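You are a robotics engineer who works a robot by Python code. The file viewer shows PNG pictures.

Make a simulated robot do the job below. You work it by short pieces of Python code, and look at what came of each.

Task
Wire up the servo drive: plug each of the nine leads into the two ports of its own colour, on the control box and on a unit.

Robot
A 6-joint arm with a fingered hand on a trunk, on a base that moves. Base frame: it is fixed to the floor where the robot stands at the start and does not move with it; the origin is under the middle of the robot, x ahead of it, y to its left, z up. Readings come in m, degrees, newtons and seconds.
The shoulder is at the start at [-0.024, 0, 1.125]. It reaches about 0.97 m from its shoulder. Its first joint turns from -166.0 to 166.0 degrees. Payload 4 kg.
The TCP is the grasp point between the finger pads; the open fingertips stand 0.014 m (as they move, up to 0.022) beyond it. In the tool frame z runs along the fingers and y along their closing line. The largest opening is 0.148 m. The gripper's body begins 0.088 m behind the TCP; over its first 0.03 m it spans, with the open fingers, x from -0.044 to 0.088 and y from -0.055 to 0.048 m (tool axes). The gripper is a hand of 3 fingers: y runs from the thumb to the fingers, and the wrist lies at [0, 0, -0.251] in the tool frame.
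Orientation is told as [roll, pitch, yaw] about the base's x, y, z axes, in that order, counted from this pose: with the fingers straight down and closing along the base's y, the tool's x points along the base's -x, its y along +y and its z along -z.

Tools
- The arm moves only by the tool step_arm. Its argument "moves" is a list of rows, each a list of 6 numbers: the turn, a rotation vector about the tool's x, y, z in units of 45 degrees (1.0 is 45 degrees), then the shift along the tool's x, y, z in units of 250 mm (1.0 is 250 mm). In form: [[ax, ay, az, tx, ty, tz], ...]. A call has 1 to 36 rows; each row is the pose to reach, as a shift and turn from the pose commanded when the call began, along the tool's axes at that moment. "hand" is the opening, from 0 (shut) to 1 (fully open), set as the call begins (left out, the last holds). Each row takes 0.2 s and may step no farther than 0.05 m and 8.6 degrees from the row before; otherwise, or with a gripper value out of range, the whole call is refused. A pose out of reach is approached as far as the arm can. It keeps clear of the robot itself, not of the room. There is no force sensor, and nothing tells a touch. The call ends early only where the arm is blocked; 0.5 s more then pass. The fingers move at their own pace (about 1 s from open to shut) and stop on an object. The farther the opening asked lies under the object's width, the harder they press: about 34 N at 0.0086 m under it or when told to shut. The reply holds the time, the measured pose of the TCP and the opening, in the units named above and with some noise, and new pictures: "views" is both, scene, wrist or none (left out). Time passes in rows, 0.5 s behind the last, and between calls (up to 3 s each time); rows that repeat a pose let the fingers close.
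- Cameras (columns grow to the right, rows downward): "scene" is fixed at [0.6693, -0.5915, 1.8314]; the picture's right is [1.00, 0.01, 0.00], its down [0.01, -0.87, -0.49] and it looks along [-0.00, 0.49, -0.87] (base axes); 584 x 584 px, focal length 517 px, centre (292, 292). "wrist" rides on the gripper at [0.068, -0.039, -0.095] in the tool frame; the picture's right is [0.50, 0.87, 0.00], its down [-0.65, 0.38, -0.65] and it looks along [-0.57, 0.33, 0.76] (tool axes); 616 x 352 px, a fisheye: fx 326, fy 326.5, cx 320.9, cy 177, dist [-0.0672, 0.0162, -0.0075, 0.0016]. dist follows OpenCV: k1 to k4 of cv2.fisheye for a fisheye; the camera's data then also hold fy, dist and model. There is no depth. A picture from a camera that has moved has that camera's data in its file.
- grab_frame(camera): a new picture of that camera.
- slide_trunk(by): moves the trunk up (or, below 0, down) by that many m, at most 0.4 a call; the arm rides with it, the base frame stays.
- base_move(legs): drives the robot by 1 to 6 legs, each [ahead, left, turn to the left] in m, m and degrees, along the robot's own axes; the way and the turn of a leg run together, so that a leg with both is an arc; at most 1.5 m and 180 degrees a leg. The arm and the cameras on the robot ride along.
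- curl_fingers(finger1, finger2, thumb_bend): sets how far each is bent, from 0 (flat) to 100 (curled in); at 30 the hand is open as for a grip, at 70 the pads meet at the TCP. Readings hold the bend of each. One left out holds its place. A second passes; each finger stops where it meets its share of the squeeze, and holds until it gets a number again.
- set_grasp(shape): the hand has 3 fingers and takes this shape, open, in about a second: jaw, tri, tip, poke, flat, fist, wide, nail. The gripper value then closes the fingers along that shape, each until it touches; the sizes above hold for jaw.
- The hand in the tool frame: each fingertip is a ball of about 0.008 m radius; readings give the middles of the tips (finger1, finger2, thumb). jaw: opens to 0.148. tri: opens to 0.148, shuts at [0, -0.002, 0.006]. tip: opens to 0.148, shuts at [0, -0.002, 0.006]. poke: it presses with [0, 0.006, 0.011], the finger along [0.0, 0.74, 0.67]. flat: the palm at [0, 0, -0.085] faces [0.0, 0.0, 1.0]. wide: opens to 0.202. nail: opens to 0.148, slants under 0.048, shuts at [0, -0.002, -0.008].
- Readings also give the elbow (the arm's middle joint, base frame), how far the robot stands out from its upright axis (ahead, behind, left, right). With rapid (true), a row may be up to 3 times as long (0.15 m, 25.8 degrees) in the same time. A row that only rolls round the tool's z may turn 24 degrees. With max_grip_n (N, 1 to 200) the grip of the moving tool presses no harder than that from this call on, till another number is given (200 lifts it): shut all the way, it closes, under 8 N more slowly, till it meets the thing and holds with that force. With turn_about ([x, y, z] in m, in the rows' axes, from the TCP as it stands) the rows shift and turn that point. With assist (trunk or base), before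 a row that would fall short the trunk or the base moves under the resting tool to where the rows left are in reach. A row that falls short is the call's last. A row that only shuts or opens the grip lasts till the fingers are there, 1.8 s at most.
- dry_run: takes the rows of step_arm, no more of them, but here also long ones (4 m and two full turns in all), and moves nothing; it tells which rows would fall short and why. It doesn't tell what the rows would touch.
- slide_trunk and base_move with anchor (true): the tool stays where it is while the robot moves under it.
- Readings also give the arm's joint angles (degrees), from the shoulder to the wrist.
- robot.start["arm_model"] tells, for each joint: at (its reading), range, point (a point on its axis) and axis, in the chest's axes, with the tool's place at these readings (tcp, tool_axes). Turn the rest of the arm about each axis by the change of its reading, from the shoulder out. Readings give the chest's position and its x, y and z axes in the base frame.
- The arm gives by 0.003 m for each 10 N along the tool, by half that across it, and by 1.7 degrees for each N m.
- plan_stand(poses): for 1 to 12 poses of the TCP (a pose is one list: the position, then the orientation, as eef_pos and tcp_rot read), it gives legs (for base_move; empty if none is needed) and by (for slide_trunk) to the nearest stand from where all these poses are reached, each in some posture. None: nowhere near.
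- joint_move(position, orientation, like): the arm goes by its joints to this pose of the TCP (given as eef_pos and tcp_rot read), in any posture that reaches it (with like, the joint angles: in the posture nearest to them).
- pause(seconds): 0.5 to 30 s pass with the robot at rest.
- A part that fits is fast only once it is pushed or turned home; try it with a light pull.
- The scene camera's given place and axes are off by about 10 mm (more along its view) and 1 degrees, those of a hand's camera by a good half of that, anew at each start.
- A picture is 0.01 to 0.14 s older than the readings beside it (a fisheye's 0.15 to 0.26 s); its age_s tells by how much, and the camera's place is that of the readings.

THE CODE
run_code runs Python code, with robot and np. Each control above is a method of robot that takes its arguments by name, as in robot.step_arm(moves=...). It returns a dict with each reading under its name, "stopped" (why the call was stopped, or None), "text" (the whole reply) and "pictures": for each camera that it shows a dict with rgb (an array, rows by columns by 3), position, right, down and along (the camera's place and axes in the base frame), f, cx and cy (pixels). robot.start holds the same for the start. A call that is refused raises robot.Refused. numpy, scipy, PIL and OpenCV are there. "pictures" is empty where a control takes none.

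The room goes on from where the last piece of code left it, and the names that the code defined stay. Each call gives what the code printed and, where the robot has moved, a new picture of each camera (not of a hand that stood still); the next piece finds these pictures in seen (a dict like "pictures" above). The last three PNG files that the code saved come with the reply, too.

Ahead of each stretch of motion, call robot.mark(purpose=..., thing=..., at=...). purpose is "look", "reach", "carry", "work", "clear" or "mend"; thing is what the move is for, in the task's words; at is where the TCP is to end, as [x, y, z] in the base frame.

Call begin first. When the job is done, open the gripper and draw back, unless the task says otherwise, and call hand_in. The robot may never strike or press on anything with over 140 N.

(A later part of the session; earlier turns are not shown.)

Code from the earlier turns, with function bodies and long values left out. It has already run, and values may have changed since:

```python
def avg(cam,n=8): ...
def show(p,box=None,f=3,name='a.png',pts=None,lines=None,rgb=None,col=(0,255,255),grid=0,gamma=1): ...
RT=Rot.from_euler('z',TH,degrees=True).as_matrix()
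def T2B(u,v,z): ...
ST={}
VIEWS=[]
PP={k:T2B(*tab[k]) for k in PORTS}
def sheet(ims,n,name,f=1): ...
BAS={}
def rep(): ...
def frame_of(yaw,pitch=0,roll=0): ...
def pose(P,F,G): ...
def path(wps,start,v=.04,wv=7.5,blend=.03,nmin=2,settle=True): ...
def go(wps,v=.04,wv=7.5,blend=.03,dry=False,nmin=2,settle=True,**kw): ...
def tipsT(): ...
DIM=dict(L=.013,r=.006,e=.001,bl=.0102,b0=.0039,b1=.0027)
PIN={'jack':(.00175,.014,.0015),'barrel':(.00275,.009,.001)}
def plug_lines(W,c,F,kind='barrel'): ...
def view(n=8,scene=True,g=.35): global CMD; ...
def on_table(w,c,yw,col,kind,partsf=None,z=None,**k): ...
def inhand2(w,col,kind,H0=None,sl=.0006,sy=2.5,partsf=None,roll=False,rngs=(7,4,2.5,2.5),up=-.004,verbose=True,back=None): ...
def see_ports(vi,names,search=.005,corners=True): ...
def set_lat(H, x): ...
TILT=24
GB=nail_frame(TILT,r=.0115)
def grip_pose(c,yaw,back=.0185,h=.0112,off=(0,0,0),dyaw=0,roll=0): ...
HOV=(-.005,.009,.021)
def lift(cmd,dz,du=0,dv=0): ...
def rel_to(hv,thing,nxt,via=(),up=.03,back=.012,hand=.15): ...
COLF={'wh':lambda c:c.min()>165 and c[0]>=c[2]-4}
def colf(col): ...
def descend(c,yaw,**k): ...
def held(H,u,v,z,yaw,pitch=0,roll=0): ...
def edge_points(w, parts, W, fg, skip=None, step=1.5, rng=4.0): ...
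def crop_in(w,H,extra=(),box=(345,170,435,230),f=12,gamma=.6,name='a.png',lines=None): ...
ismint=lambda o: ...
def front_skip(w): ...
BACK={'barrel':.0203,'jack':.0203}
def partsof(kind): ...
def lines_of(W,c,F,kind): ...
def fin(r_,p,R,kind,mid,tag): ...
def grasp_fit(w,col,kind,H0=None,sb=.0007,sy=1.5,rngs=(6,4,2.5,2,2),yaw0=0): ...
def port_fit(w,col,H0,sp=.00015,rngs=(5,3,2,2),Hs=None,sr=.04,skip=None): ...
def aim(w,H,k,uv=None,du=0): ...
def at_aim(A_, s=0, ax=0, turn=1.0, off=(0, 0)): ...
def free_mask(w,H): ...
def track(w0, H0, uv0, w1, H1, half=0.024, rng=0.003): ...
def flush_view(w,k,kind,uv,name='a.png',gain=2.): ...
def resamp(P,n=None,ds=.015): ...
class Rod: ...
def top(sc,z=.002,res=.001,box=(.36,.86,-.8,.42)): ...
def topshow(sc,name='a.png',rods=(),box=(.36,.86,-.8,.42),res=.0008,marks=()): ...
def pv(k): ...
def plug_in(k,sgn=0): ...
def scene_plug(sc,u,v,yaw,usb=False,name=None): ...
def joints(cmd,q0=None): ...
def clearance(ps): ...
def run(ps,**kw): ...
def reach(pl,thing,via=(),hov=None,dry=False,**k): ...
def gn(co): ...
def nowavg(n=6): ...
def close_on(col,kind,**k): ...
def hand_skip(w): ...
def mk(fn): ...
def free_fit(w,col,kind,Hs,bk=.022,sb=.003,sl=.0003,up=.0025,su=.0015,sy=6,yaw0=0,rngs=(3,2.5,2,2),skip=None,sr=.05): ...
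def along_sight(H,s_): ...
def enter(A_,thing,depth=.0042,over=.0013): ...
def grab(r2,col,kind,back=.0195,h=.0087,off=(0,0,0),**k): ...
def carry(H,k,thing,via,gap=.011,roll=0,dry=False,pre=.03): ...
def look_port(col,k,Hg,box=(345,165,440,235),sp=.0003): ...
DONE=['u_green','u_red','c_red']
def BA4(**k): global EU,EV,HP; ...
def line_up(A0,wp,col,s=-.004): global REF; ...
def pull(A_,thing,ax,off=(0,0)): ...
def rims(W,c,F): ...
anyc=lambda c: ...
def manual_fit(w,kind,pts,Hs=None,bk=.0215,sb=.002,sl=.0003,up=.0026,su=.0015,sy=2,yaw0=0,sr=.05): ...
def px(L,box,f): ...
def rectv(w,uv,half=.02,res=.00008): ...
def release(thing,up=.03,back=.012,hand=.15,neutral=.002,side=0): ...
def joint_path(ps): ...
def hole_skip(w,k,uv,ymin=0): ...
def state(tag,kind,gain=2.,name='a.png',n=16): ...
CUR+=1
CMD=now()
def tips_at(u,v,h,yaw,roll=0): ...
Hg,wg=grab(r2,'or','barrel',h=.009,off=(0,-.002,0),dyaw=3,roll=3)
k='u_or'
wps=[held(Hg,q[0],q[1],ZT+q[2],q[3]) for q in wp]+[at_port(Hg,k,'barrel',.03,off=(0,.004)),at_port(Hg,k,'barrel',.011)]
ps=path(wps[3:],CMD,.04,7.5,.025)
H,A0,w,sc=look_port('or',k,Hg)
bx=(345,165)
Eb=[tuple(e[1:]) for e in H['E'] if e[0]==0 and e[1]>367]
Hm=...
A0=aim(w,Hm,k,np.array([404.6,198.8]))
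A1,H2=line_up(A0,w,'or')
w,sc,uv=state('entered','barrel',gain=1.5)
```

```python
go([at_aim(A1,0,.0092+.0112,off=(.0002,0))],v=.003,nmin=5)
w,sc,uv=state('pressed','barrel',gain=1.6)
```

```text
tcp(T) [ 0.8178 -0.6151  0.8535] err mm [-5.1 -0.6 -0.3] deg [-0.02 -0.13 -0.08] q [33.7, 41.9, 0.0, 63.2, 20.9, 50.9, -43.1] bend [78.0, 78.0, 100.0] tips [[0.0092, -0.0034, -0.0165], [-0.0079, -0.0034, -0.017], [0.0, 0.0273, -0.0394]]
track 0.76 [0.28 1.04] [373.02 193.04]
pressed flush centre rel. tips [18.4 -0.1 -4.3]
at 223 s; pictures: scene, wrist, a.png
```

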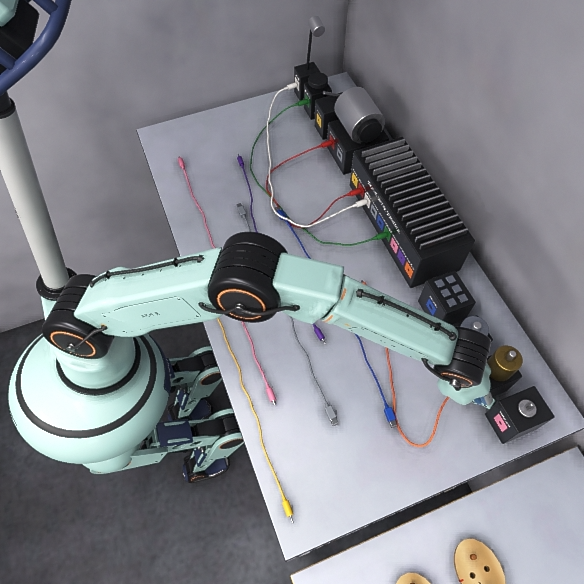

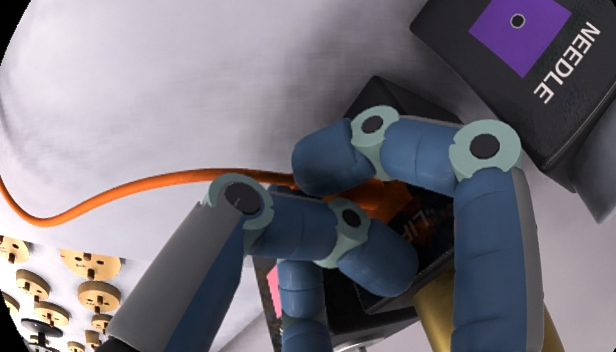

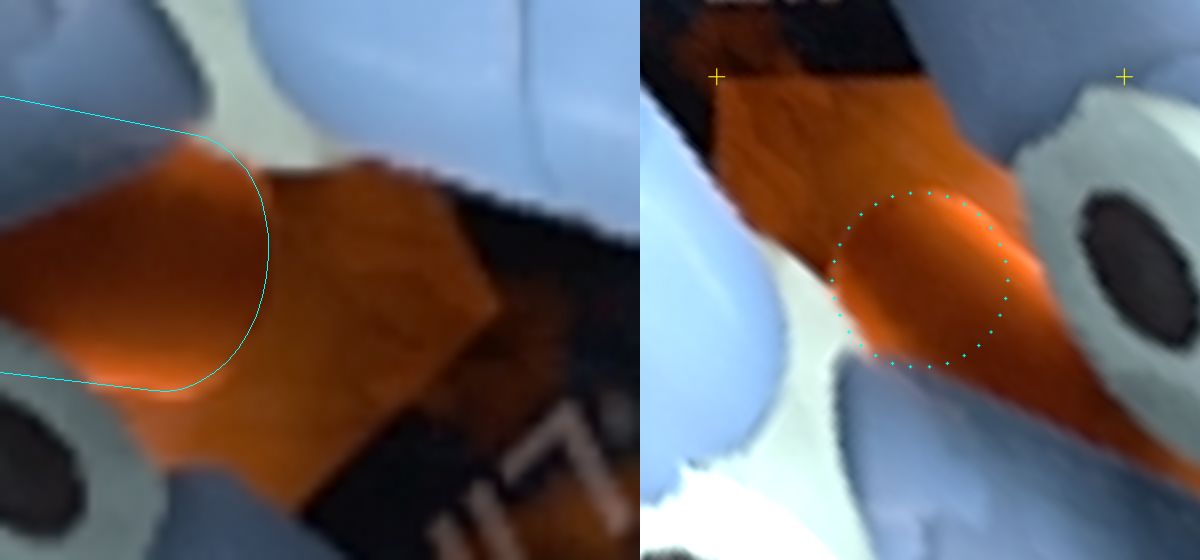

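```python
pull(A1,'orange lead, light pull on the unit plug',.0092-.0003,(.0002,0))
w,sc,uv=state('pulled','barrel',gain=1.6); DONE.append(k)
sc0=VIEWS[-5][1]; print(VIEWS[-5][0]['st']['clock']); pr=scene_plug(sc0,.743,-.322,84)
sc=avg('scene',10); topshow(sc,'b.png',box=(.5,.9,-.8,.15),res=.0007,marks=[pr['c']@RT])
```

```text
tcp(T) [ 0.811  -0.6148  0.8533] err mm [-0.4 -0.3 -0.5] deg [-0.11  0.18 -0.01] q [34.0, 40.7, 0.0, 65.5, 21.2, 50.1, -43.8] bend [77.0, 76.0, 100.0] tips [[0.008, 0.0006, -0.0135], [-0.0093, 0.0002, -0.0138], [-0.0002, 0.0268, -0.0431]]
track 0.91 [-0.99  0.25] [382.25 196.52]
pulled flush centre rel. tips [20.6 -0.3 -3.2]
217.8
scene plug [ 0.7438 -0.3217] yaw 81.1 ncc 0.80
at 224 s; pictures: scene, wrist, a.png, b.png
```

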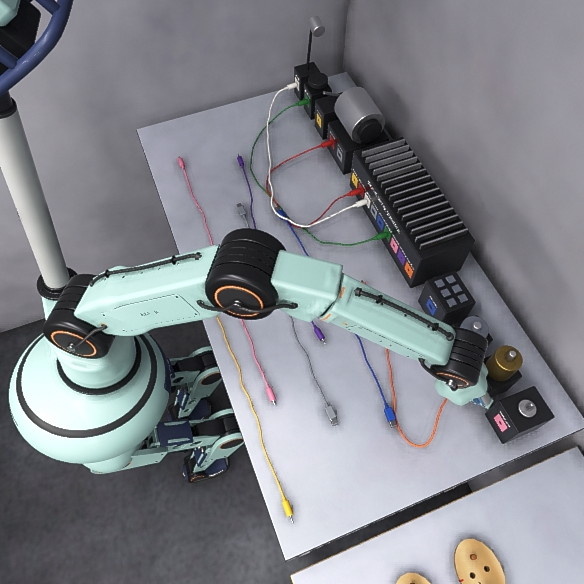

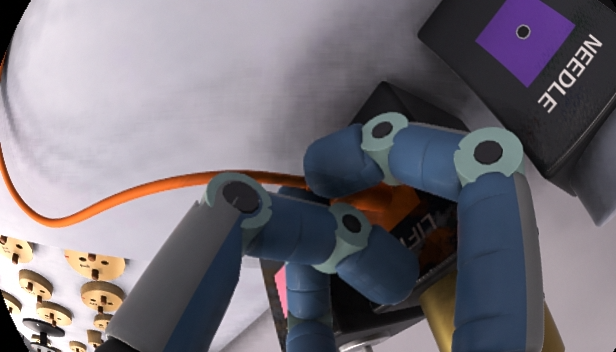

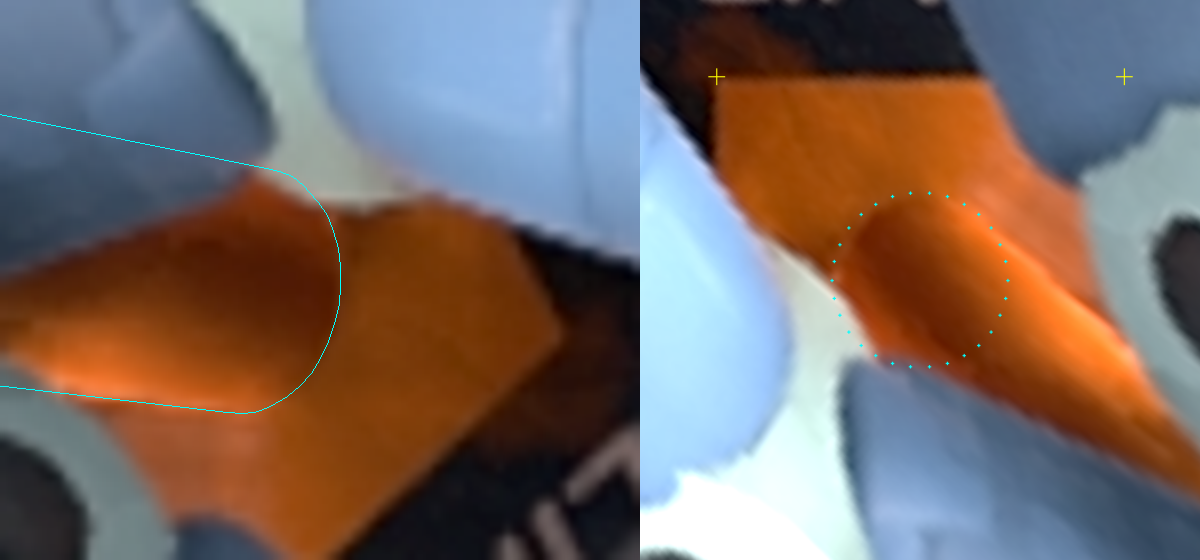

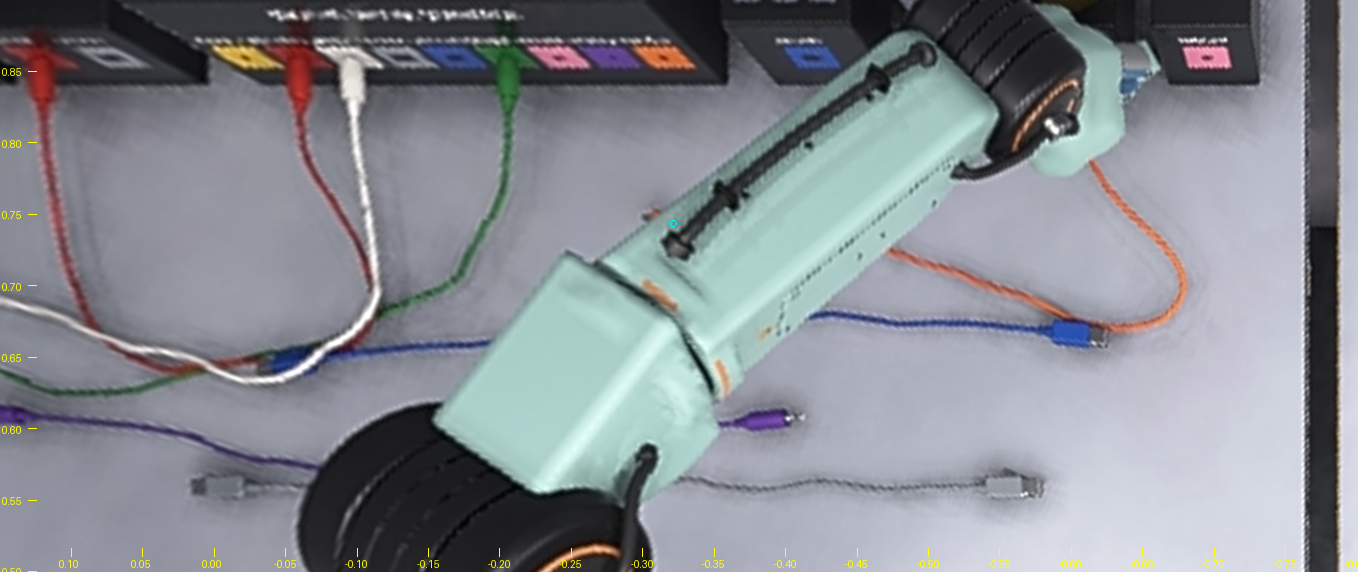

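```python
def vat(t): return min(VIEWS,key=lambda v:abs(v[0]['st']['clock']-t))[0]
cl=[(i,v[0]['st']['clock']) for i,v in enumerate(VIEWS)]; print(cl[50:])
ims=[]
for t,uv_ in[(105.9,(383.07,197.34)),(132,(385.95,194.43)),(150.6,(384.15,196.84)),(171.7,(385.79,198.05)),(192,(377.57,184.18)),(224,(382.25,196.52))]:
    ww=vat(t); print(ww['st']['clock'],end=' '); ims.append(rectv(ww,np.array(uv_)+0)[20:400,20:420])
sheet(ims,3,'a.png',1.25)
```

```text
[(50, 100.6), (51, 102.0), (52, 103.5), (53, 104.6), (54, 105.9), (55, 112.1), (56, 113.7), (57, 114.8), (58, 115.7), (59, 118.2), (60, 119.7), (61, 120.7), (62, 121.8), (63, 125.8), (64, 127.1), (65, 128.8), (66, 130.6), (67, 132.0), (68, 137.8), (69, 140.5), (70, 144.3), (71, 145.7), (72, 147.2), (73, 149.3), (74, 150.6), (75, 156.7), (76, 159.4), (77, 162.2), (78, 164.4), (79, 165.7), (80, 167.2), (81, 168.6), (82, 170.3), (83, 171.7), (84, 172.9), (85, 178.4), (86, 181.4), (87, 182.7), (88, 185.8), (89, 187.5), (90, 189.1), (91, 190.9), (92, 192.2), (93, 194.2), (94, 196.6), (95, 201.2), (96, 203.7), (97, 207.8), (98, 210.3), (99, 213.7), (100, 217.8), (101, 219.1), (102, 220.6), (103, 222.9), (104, 224.4)]
105.9 132.0 150.6 171.7 192.2 224.4
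at 224 s; pictures: a.png
```

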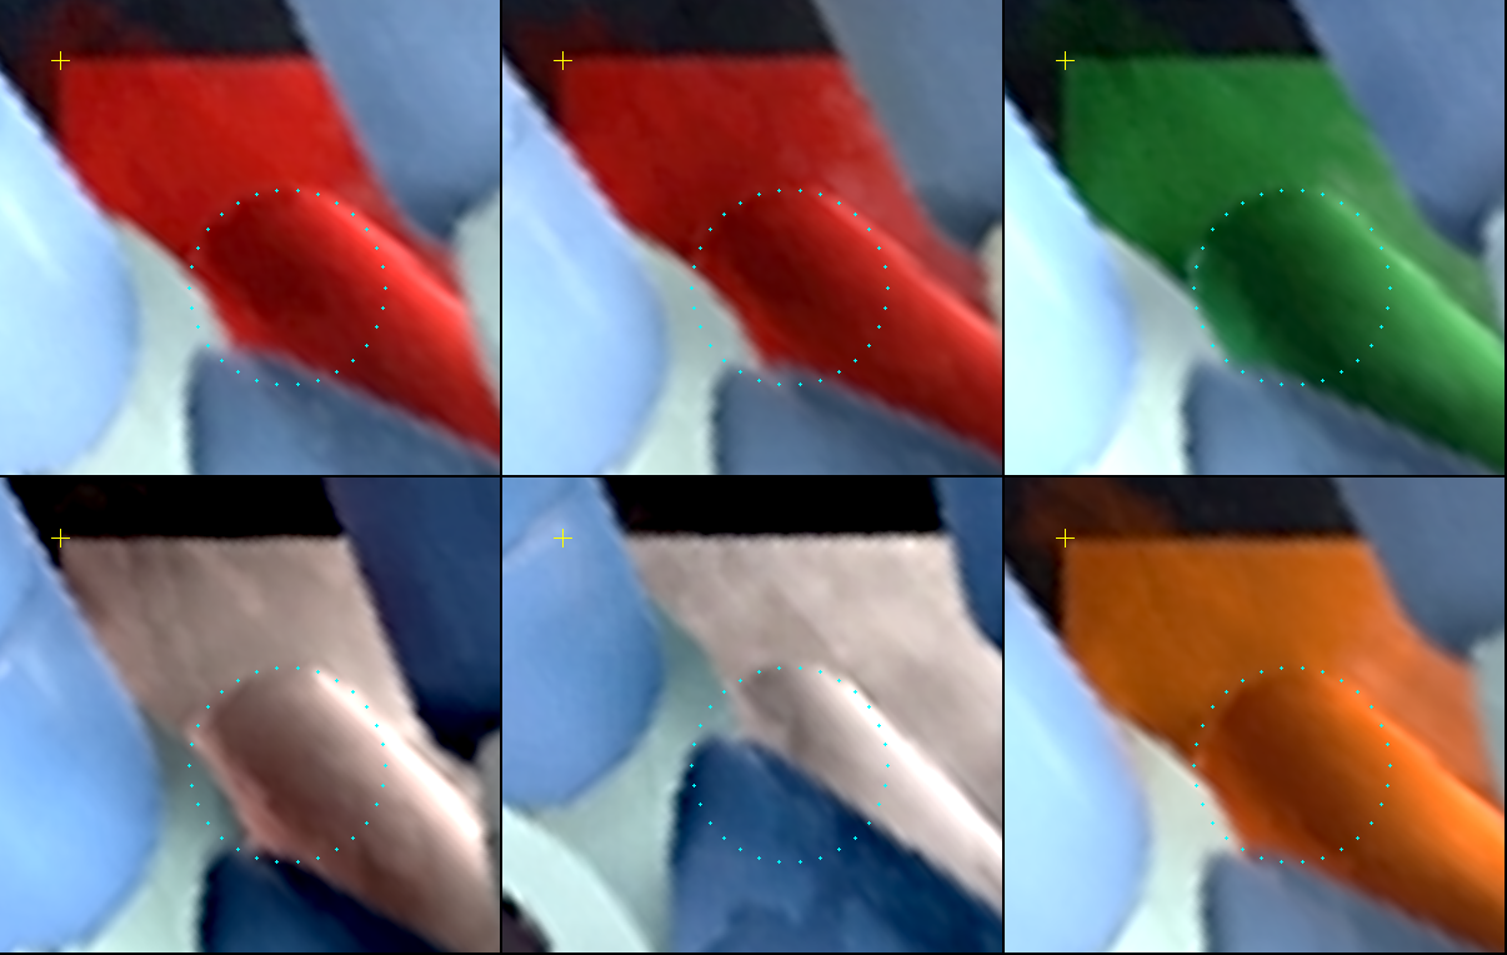

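```python
pr=dict(c=T2B(.7455,-.3215,BAS['ZA']),yaw=79)
release('orange lead, unit plug')
reach(pr,'orange lead, left plug',via=[pose(T2B(.745,-.50,.915),frame_of(30),GB)],back=.0195,h=.0089,hov=(-.006,.011,.021))
vi,w,sc=view(10); r2=on_table(w,pr['c'],pr['yaw'],'or','barrel',skip=front_skip(w)); r2['kind']='barrel'
crop_in(w,r2,box=(250,90,420,220),f=6,gamma=.8,lines=plug_lines(r2['W'],r2['c'],r2['F'],'barrel')+rims(r2['W'],r2['c'],r2['F'])); print(tipsT())
```

```text
clear: box 0.021 table 0.023 wall 0.729 rows 15
tcp(T) [ 0.7278 -0.3459  0.8414] err mm [-1.6  0.7  0.7] deg [-0.   -0.02  0.25] q [19.6, 27.3, 0.0, 92.8, 33.1, 57.7, -118.7] bend [69.0, 69.0, 96.0] tips [[0.0161, 0.0097, -0.0078], [-0.0167, 0.0098, -0.0072], [0.0001, 0.0242, -0.0351]]
or on table [ 0.7442 -0.3244  0.8262] 82.7 rms 0.27 n 54
[[0.713, -0.3373, 0.0324], [0.7453, -0.3431, 0.0319]]
at 230 s; pictures: scene, wrist, a.png
```

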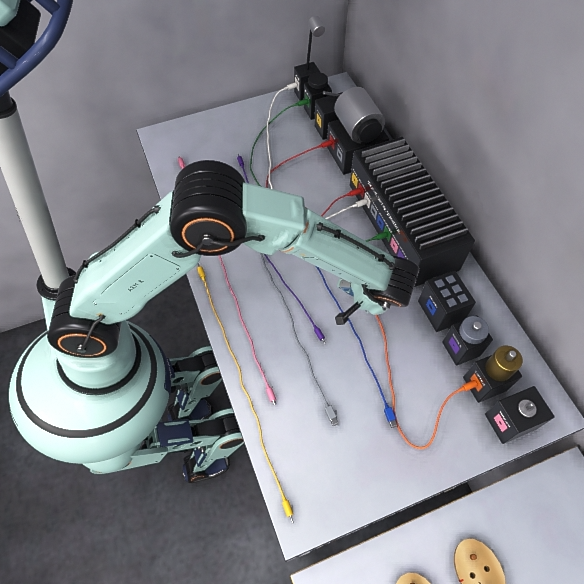

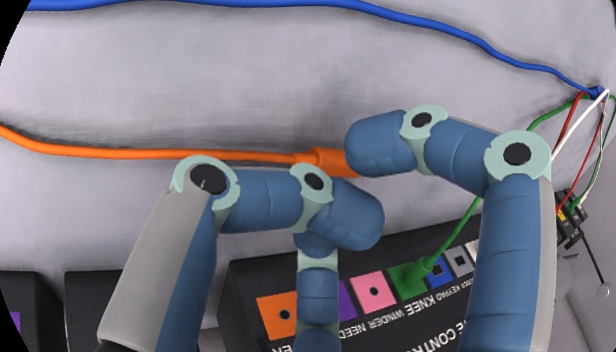

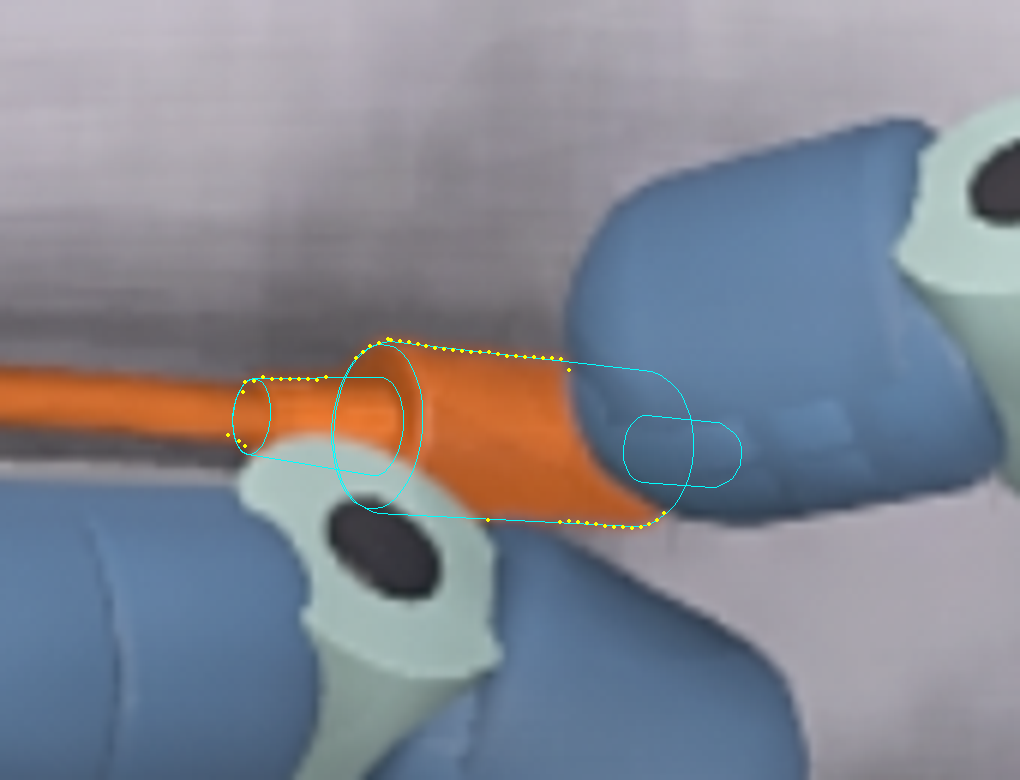

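```python
import inspect
print(DONE, CUR, TILT, HOV, DIM, PIN, BACK, COLF.keys() if 'COLF' in globals() else None)
print((CMD[0]@RT).round(4)); print(r2['c']@RT, r2['yaw'])
for k_ in PP: print(k_,(PP[k_]@RT).round(4))
vi,w,sc=view(10,True,None)
topshow(sc,'a.png',[],) if False else None
show(sc,None,2,'b.png') if False else None
```

```text
['u_green', 'u_red', 'c_red', 'c_green', 'c_wh', 'u_white', 'u_or'] 3 24 (-0.005, 0.009, 0.021) {'L': np.float64(0.012975321133534619), 'r': np.float64(0.006268686577894019), 'e': np.float64(0.000761419662756442), 'bl': np.float64(0.010401307502658181), 'b0': np.float64(0.0035804533668099166), 'b1': np.float64(0.00264597623313904)} {'jack': (np.float64(0.0014646110086426545), np.float64(0.0133677794568938), np.float64(0.0015044462128558287)), 'barrel': (0.0027, 0.0092, 0.0016), 'tmp': (np.float64(0.0014646110086426545), np.float64(0.0133677794568938), np.float64(0.0015044462128558287))} {'barrel': 0.0203, 'jack': 0.0203} dict_keys(['wh'])
[ 0.7288 -0.3463  0.8409]
[ 0.74417204 -0.3244132   0.82619834] 82.72356403077862
u_pink [ 0.8405 -0.6994  0.8635]
u_or [ 0.8405 -0.6144  0.8635]
u_pur [ 0.8405 -0.5294  0.8635]
u_bl [ 0.8405 -0.4341  0.8635]
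c_or [ 0.8405 -0.3349  0.8635]
c_pur [ 0.8405 -0.2995  0.8635]
c_pink [ 0.8405 -0.2646  0.8635]
c_green [ 0.8405 -0.2299  0.8635]
c_bl [ 0.8405 -0.1949  0.8635]
c_grey [ 0.8405 -0.16    0.8635]
c_wh [ 0.8405 -0.125   0.8635]
c_red [ 0.8405 -0.0899  0.8635]
c_yel [ 0.8405 -0.0549  0.8635]
u_grey [0.8405 0.0357 0.8635]
u_red [0.8405 0.0836 0.8635]
u_yel [0.8405 0.1696 0.8635]
u_green [0.8405 0.2497 0.8635]
u_white [0.8405 0.325  0.8635]
at 230 s; pictures: none, as the robot has not moved
```

```python
topshow(sc,'a.png',res=.001)
show(w,None,2,'b.png')
show(sc,None,2,'c.png')
```

```text
at 230 s; pictures: a.png, b.png, c.png
```

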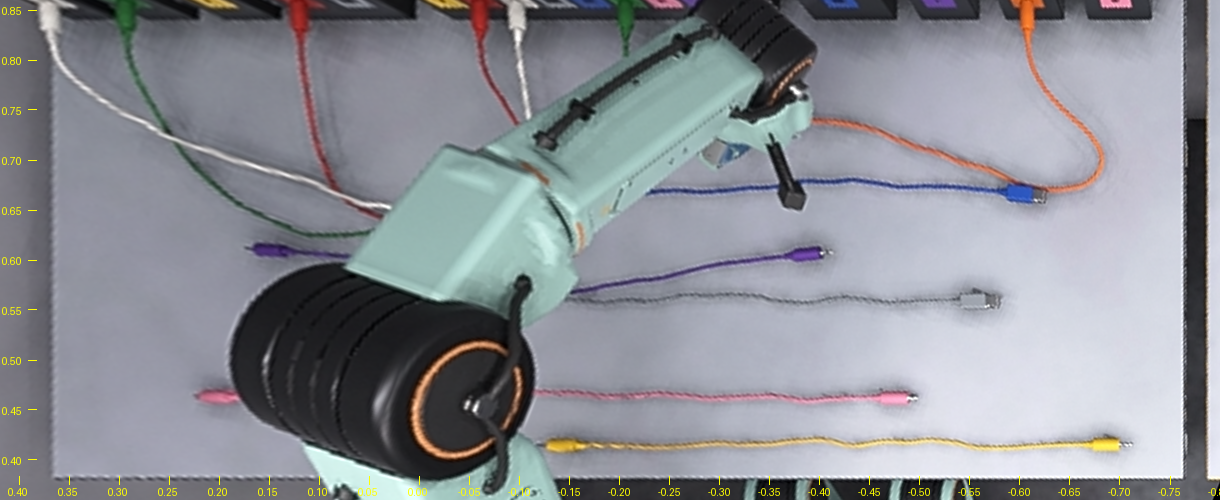

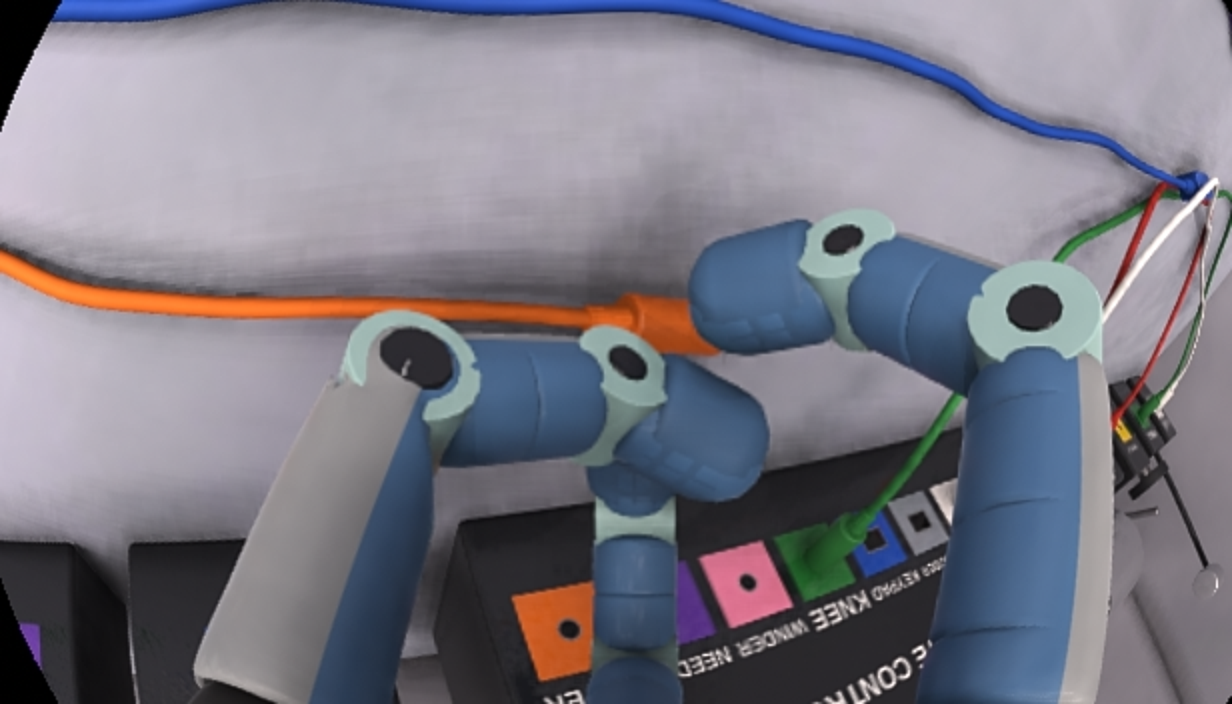

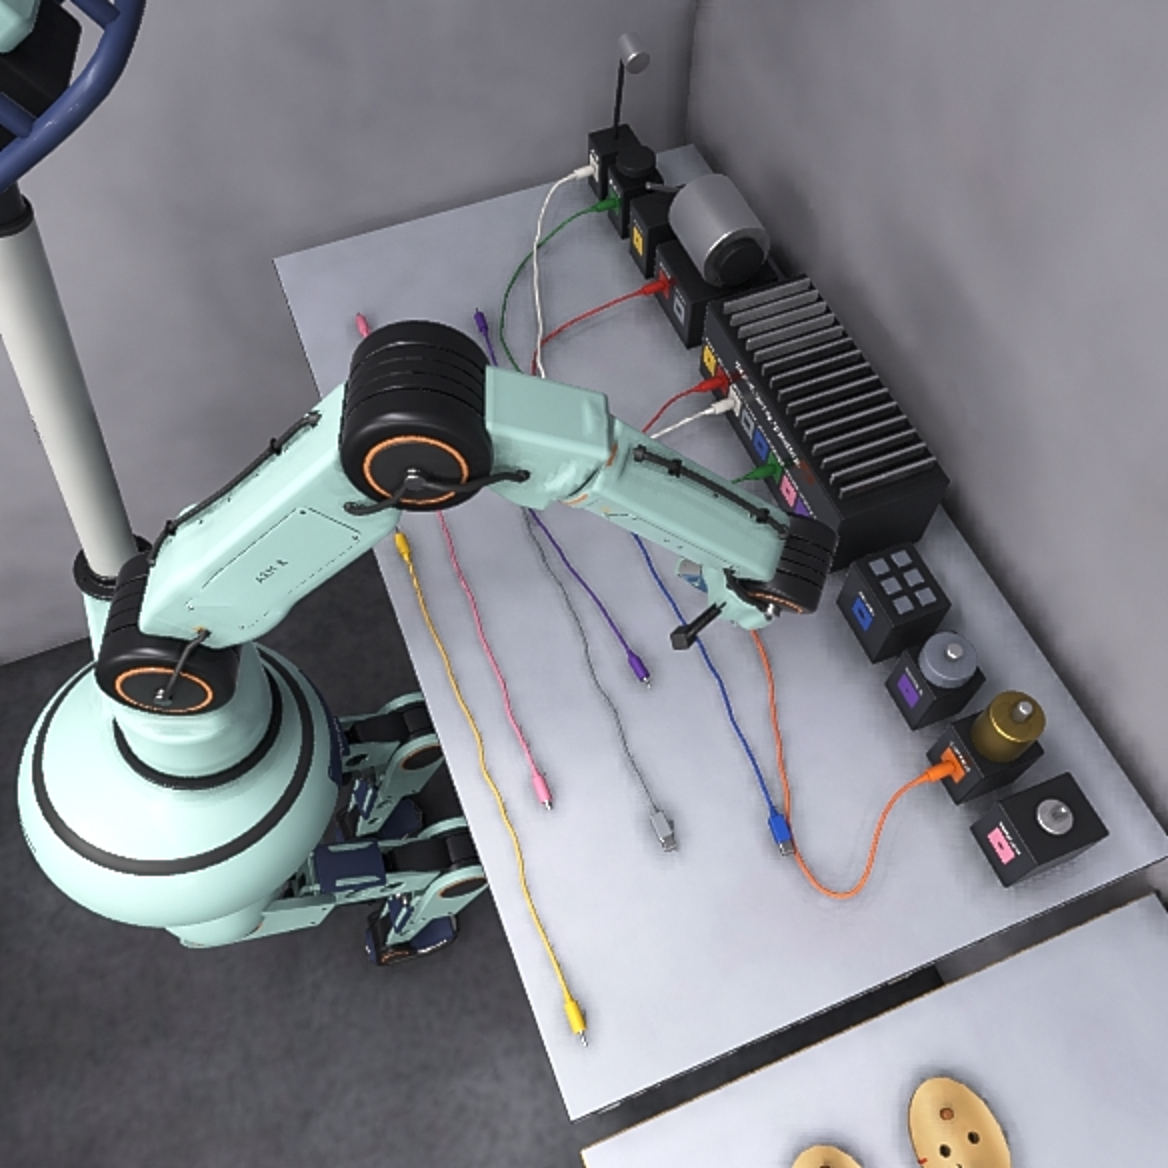

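```python
Hg,wg=grab(r2,'or','barrel')
```

```text
[[0.7252, -0.3387, 0.0099], [0.7578, -0.3424, 0.0093]]
before [[-16.6, 17.0, 3.7], [-16.2, -15.8, 3.1]]
tcp(T) [ 0.7402 -0.3462  0.8185] err mm [-1.2 -0.2 -1. ] deg [0.   0.11 0.09] q [19.0, 31.6, 0.0, 88.9, 32.3, 58.5, -121.0] bend [75.0, 77.0, 100.0] tips [[0.0102, 0.002, -0.013], [-0.006, 0.0005, -0.0121], [-0.0003, 0.0282, -0.0388]]
free tip [-1.3 42.6  4.5] px [400.6 199.4] c rel. tips [22.5 -0.  -3.2] yaw -4.3 tilt 18.2 roll 0.0 rms 0.35 n 56 world [ 0.7422 -0.3276  0.8296] [78.5  5.7  0.1]
at 233 s; pictures: scene, wrist, a.png
```

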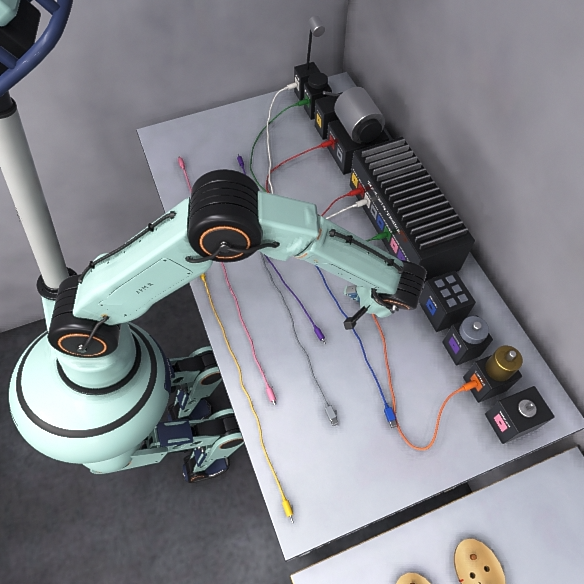

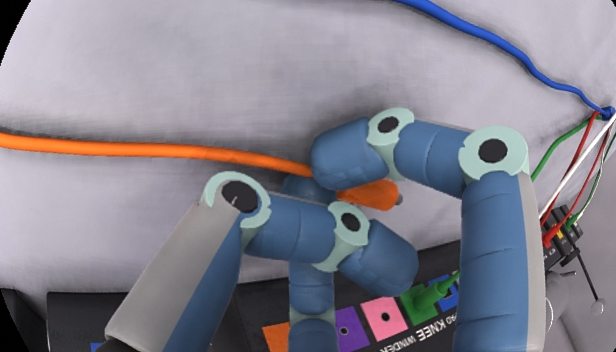

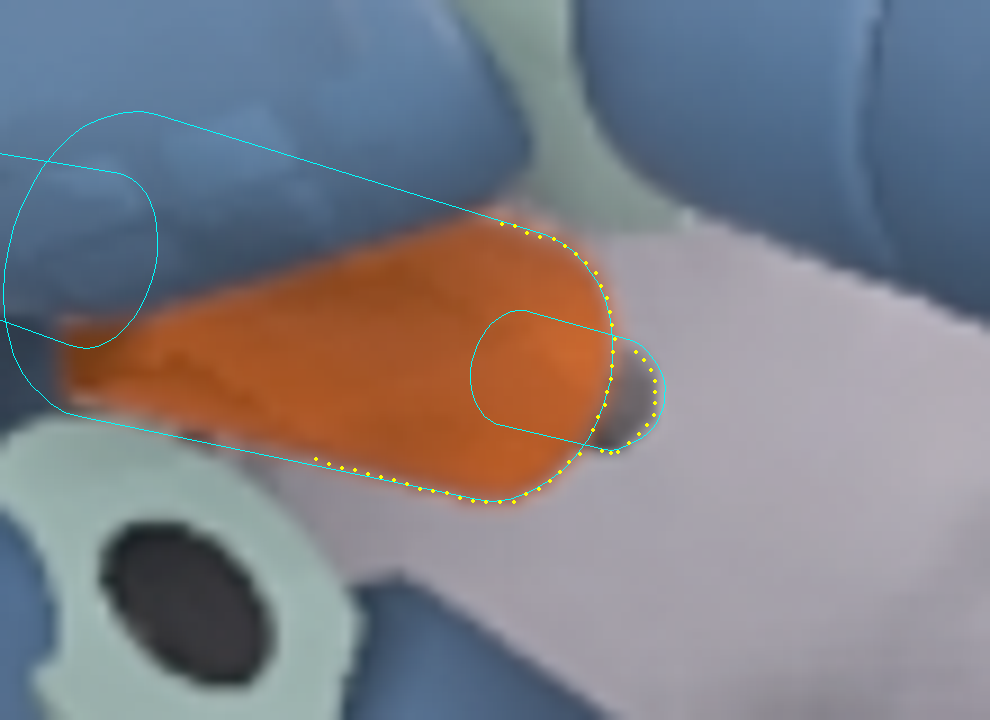

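```python
last=None
for i,(w_,s_) in enumerate(VIEWS):
    st=w_['st']; t=np.array(st['fingertips'][:2])
    if abs(t[0,0]-t[1,0])<.024:
        row=(np.round(t*1000,1).tolist())
        if last is None or np.abs(np.array(row)-last).max()>.4: print(i,row,[k for k in st if 'bend' in k or 'finger' in k] if last is None else '', st.get('finger_bend',st.get('bend')))
        last=np.array(row)
print(ST.keys())
```

```text
8 [[12.7, 8.2, 8.0], [-7.7, 3.5, 7.2]] ['finger_gap', 'bend', 'fingertips'] [65.0, 69.0, 100.0]
9 [[8.5, 4.3, 6.5], [-2.6, 5.3, 5.5]]  [68.0, 71.0, 100.0]
20 [[11.9, 5.1, -1.8], [-12.0, 5.5, -1.7]]  [70.0, 70.0, 100.0]
26 [[11.3, 0.6, -0.6], [-12.5, 3.4, -0.3]]  [71.0, 71.0, 100.0]
27 [[11.2, -1.6, -1.6], [-11.6, 1.9, -1.0]]  [72.0, 71.0, 100.0]
28 [[11.2, -1.6, -1.6], [-11.2, 1.2, -2.0]]  [72.0, 71.0, 100.0]
29 [[9.1, -2.6, -2.9], [-10.7, 0.0, -2.6]]  [73.0, 72.0, 100.0]
30 [[9.8, -5.8, -5.7], [-10.8, -3.6, -3.4]]  [74.0, 73.0, 100.0]
31 [[10.3, -8.3, -5.2], [-8.4, 1.1, -3.4]]  [74.0, 73.0, 100.0]
34 [[8.1, 0.0, -13.9], [-9.3, 0.3, -12.8]]  [77.0, 76.0, 100.0]
37 [[8.1, 0.0, -13.9], [-8.9, -0.5, -13.9]]  [77.0, 76.0, 100.0]
39 [[8.3, -0.6, -14.1], [-10.6, -1.0, -14.2]]  [77.0, 77.0, 100.0]
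40 [[8.1, -3.1, -14.4], [-9.4, -2.5, -15.3]]  [78.0, 77.0, 100.0]
41 [[8.5, -0.3, -13.9], [-7.9, -0.2, -12.1]]  [76.0, 76.0, 100.0]
42 [[8.3, 0.7, -13.1], [-7.5, 2.0, -11.6]]  [76.0, 76.0, 100.0]
43 [[8.1, 3.1, -13.4], [-8.0, 5.1, -10.3]]  [76.0, 75.0, 99.0]
47 [[8.1, 1.4, -15.0], [-8.5, 1.8, -14.6]]  [77.0, 77.0, 100.0]
48 [[8.1, 1.4, -15.0], [-8.8, 0.5, -14.6]]  [77.0, 77.0, 100.0]
50 [[8.1, 1.4, -15.0], [-8.9, 0.9, -15.3]]  [77.0, 77.0, 100.0]
51 [[6.7, -1.8, -16.4], [-8.5, -2.5, -15.3]]  [78.0, 78.0, 100.0]
52 [[6.7, -1.8, -16.4], [-8.4, -3.6, -16.5]]  [78.0, 78.0, 100.0]
53 [[7.8, -3.3, -16.6], [-8.4, -3.6, -16.5]]  [78.0, 78.0, 100.0]
54 [[7.2, 3.4, -14.7], [-9.3, 1.9, -14.2]]  [77.0, 76.0, 100.0]
57 [[10.5, 1.7, -11.9], [-11.2, 2.6, -11.8]]  [75.0, 75.0, 100.0]
61 [[7.9, -0.2, -15.7], [-7.0, -0.3, -15.0]]  [77.0, 77.0, 100.0]
63 [[8.3, 0.9, -14.5], [-7.0, -0.3, -15.0]]  [77.0, 77.0, 100.0]
65 [[7.5, 0.4, -16.0], [-7.8, -0.2, -16.5]]  [77.0, 77.0, 100.0]
66 [[7.5, -2.5, -18.0], [-8.1, -2.3, -17.9]]  [79.0, 78.0, 100.0]
67 [[8.7, 0.8, -15.4], [-8.1, 0.9, -14.6]]  [77.0, 77.0, 100.0]
69 [[7.8, 1.0, -14.9], [-8.3, 0.3, -15.3]]  [77.0, 77.0, 100.0]
70 [[9.2, 1.8, -14.0], [-8.3, 0.3, -15.3]]  [77.0, 77.0, 100.0]
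71 [[8.0, 0.4, -13.5], [-8.3, 0.3, -15.3]]  [77.0, 77.0, 100.0]
72 [[8.5, 1.4, -15.3], [-8.3, 0.3, -15.3]]  [77.0, 77.0, 100.0]
73 [[9.2, -1.4, -16.3], [-8.0, -2.8, -17.3]]  [78.0, 78.0, 100.0]
74 [[8.1, 1.7, -13.6], [-8.2, 1.3, -14.9]]  [76.0, 77.0, 100.0]
76 [[8.0, 0.8, -14.6], [-7.8, -0.4, -15.7]]  [77.0, 77.0, 100.0]
77 [[8.0, 0.8, -14.6], [-9.1, 0.7, -15.0]]  [77.0, 77.0, 100.0]
79 [[6.5, 1.0, -14.7], [-9.1, 0.7, -15.0]]  [77.0, 77.0, 100.0]
80 [[6.5, 1.0, -14.7], [-9.0, -0.3, -15.1]]  [77.0, 77.0, 100.0]
81 [[7.5, -0.5, -15.6], [-10.0, -2.0, -15.8]]  [78.0, 77.0, 100.0]
82 [[7.4, -2.6, -16.9], [-10.1, -3.4, -16.6]]  [79.0, 78.0, 100.0]
83 [[6.9, 2.2, -14.8], [-10.2, 2.2, -15.0]]  [77.0, 76.0, 100.0]
84 [[7.0, -2.2, -15.9], [-9.8, -2.1, -17.2]]  [78.0, 77.0, 100.0]
86 [[8.7, -0.4, -14.0], [-7.9, 0.5, -13.9]]  [77.0, 77.0, 100.0]
90 [[9.1, -0.1, -15.3], [-8.0, 0.3, -14.2]]  [77.0, 77.0, 100.0]
91 [[7.7, -3.7, -16.6], [-8.8, -3.4, -15.7]]  [78.0, 78.0, 100.0]
92 [[8.1, 1.4, -13.6], [-7.4, 0.4, -13.5]]  [76.0, 77.0, 100.0]
98 [[8.5, 0.8, -14.2], [-8.7, -0.9, -14.1]]  [77.0, 77.0, 100.0]
99 [[8.5, 0.8, -14.2], [-8.9, 1.5, -13.7]]  [77.0, 77.0, 100.0]
102 [[9.2, 0.4, -15.7], [-7.6, 0.2, -14.8]]  [77.0, 77.0, 100.0]
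103 [[9.2, -3.4, -16.5], [-7.9, -3.4, -17.0]]  [78.0, 78.0, 100.0]
104 [[8.0, 0.6, -13.5], [-9.3, 0.2, -13.8]]  [77.0, 76.0, 100.0]
107 [[10.2, 2.0, -13.0], [-6.0, 0.5, -12.1]]  [75.0, 77.0, 100.0]
dict_keys(['stopped', 'clock', 'eef_pos', 'tcp_rot', 'finger_gap', 'shape', 'bend', 'fingertips', 'joint angles', 'elbow', 'trunk travel left (down, up)', 'robot x, y, heading', 'stands out', 'chest position', 'chest axes'])
at 233 s; pictures: none, as the robot has not moved
```

```python
k='c_or'; thing='orange lead, control box plug'
carry(Hg,k,thing,[(.748,-.324,.04,70),(.768,-.328,.058,25)])
H,A0,w,sc=look_port('or',k,Hg)
```

```text
clear: box 0.026 table 0.008 wall 0.665 rows 15
tcp(T) [ 0.7866 -0.3367  0.8539] err mm [-1.1  0.  -0.5] deg [-0.11 -0.11  0.01] q [8.4, 21.8, 0.0, 97.8, 10.2, 31.6, -20.1] bend [75.0, 77.0, 100.0] tips [[0.0102, 0.002, -0.013], [-0.006, 0.0005, -0.0121], [-0.0008, 0.0284, -0.038]]
['u_pur 0.91 [3.3 1.2]', 'c_or 0.89 [0.6 1.3]', 'c_pink 0.89 [-0.7  1.5]']
cost 189.3 n 652 CW [ 0.0012  0.0014  0.0031 -0.0001  0.0033 -0.0029] sd [0.0002 0.0007 0.0006 0.0006 0.0008 0.0006]
  TH 22.11 U0 0.8411 ZP 0.8633 ZA 0.8253 [0.001  0.0006 0.0008 0.0008] stand [-0.002  -0.0027  0.0029  0.0044 -0.0038  0.0099 -0.0009 -0.     -0.001 ] intr [-0.  0.  0.] HS 0.01460 pitch 0.03499
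port tip [-0.6 42.9  4.1] px [402.3 199.7] c rel. tips [22.6  0.  -3.3] yaw -3.5 tilt 17.6 roll 0.0 rms 0.30 n 48 world [ 0.807  -0.3345  0.8636] [ 0.8  0.7 -0. ]
port tip [-0.6 42.9  4.1] px [402.3 199.7] c rel. tips [22.6  0.  -3.3] yaw -3.5 tilt 17.6 roll -0.0 rms 0.29 n 48 world [ 0.807  -0.3345  0.8636] [0.8 0.7 0. ]
free tip [-0.8 43.   4.3] px [402.2 199.6] c rel. tips [22.9  0.1 -3.2] yaw -3.7 tilt 17.9 roll 0.0 rms 0.29 n 48 world [ 0.8073 -0.3346  0.8635] [0.6 0.3 0. ]
hole px [417.5 204.9] score 1.00 map off [0.  0.4 1. ] tip-hole [-11.9    0.36  -0.47] ray [ 0.81 -0.39 -0.44]
score 0.8856103
at 236 s; pictures: scene, wrist, a.png
```

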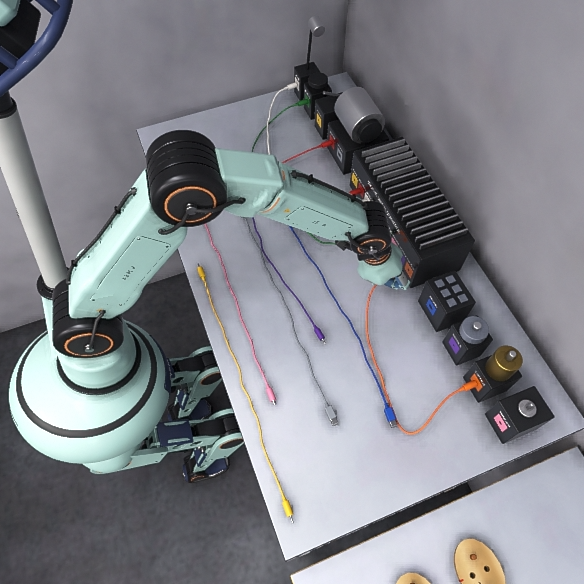

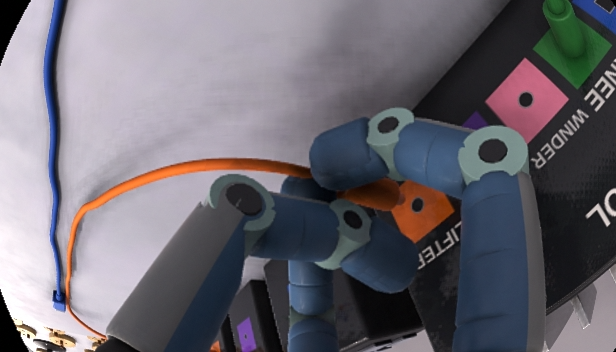

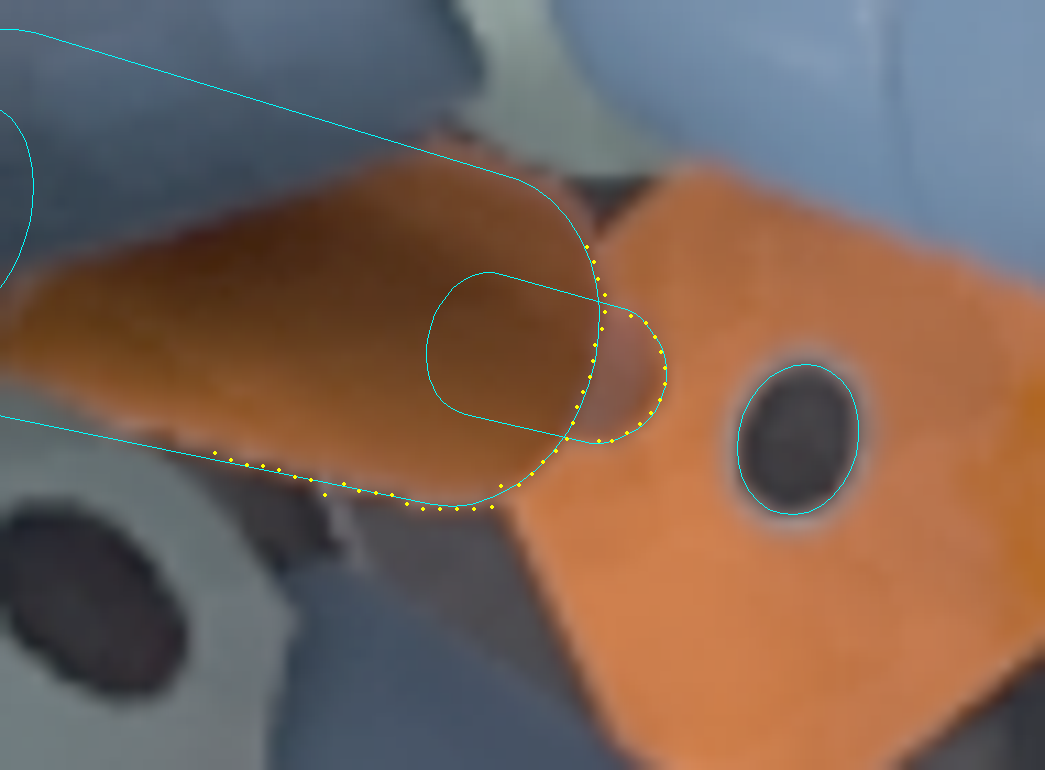

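```python
A1,H2=line_up(A0,w,'or')
clearance([at_aim(A1,0,.0092+.004)])
```

```text
tcp(T) [ 0.7957 -0.3356  0.8557] err mm [-0.1 -0.7 -1.3] deg [ 0.24  0.17 -0.16] q [8.1, 23.1, 0.0, 94.7, 9.1, 34.2, -17.7] bend [75.0, 77.0, 100.0] tips [[0.0102, 0.002, -0.013], [-0.006, 0.0005, -0.0121], [-0.0008, 0.0284, -0.038]]
track 0.90 [-0.32 -1.1 ] [404.   199.76]
port tip [-0.3 42.8  4. ] px [402.5 199.4] c rel. tips [22.5 -0.1 -3.3] yaw -3.0 tilt 17.5 roll -0.0 rms 0.43 n 19 world [ 0.8155 -0.3337  0.8648] [ 0.3 -0.2  0.2]
hole px [404.  199.8] score 1.00 map off [-0.   0.1 -0.1] tip-hole [-3.33  1.06  1.48] ray [ 0.77 -0.42 -0.49]
tip px before [[402.3 199.7]]
clear: box 0.002 table 0.037 wall 0.663 rows 1
at 237 s; pictures: scene, wrist, a.png
```

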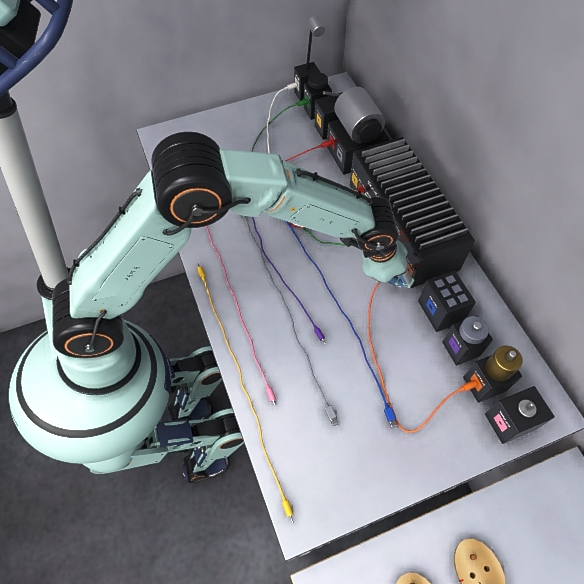

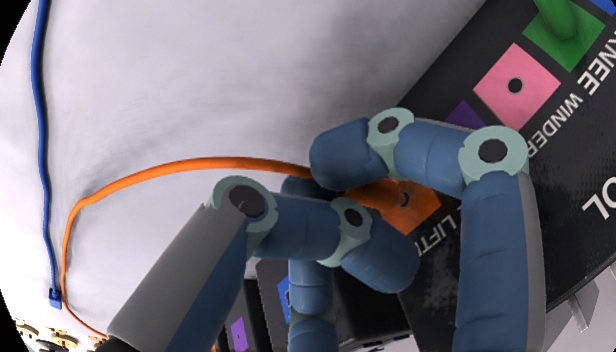

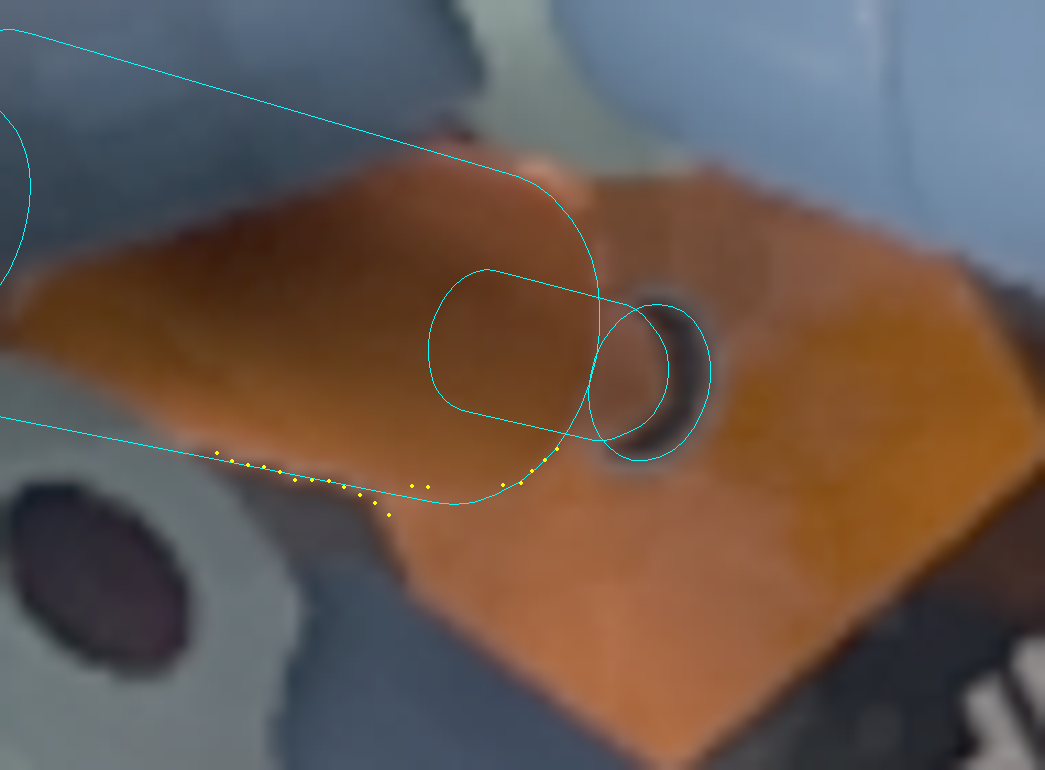

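```python
enter(A1,thing,depth=.0058); w,sc,uv=state('entered','barrel',1.4)
```

```text
tcp(T) [ 0.8032 -0.3367  0.8547] err mm [-2.1 -0.4 -0.6] deg [ 0.22  0.38 -0.28] q [8.1, 24.2, 0.0, 92.9, 8.9, 34.9, -17.5] bend [76.0, 77.0, 100.0] tips [[0.0101, 0.0, -0.0122], [-0.0058, -0.0004, -0.0133], [-0.0008, 0.0284, -0.038]]
track 0.89 [-0.25  0.11] [395.59 197.95]
entered flush centre rel. tips [29.1 -0.3 -3.5]
at 239 s; pictures: scene, wrist, a.png
```

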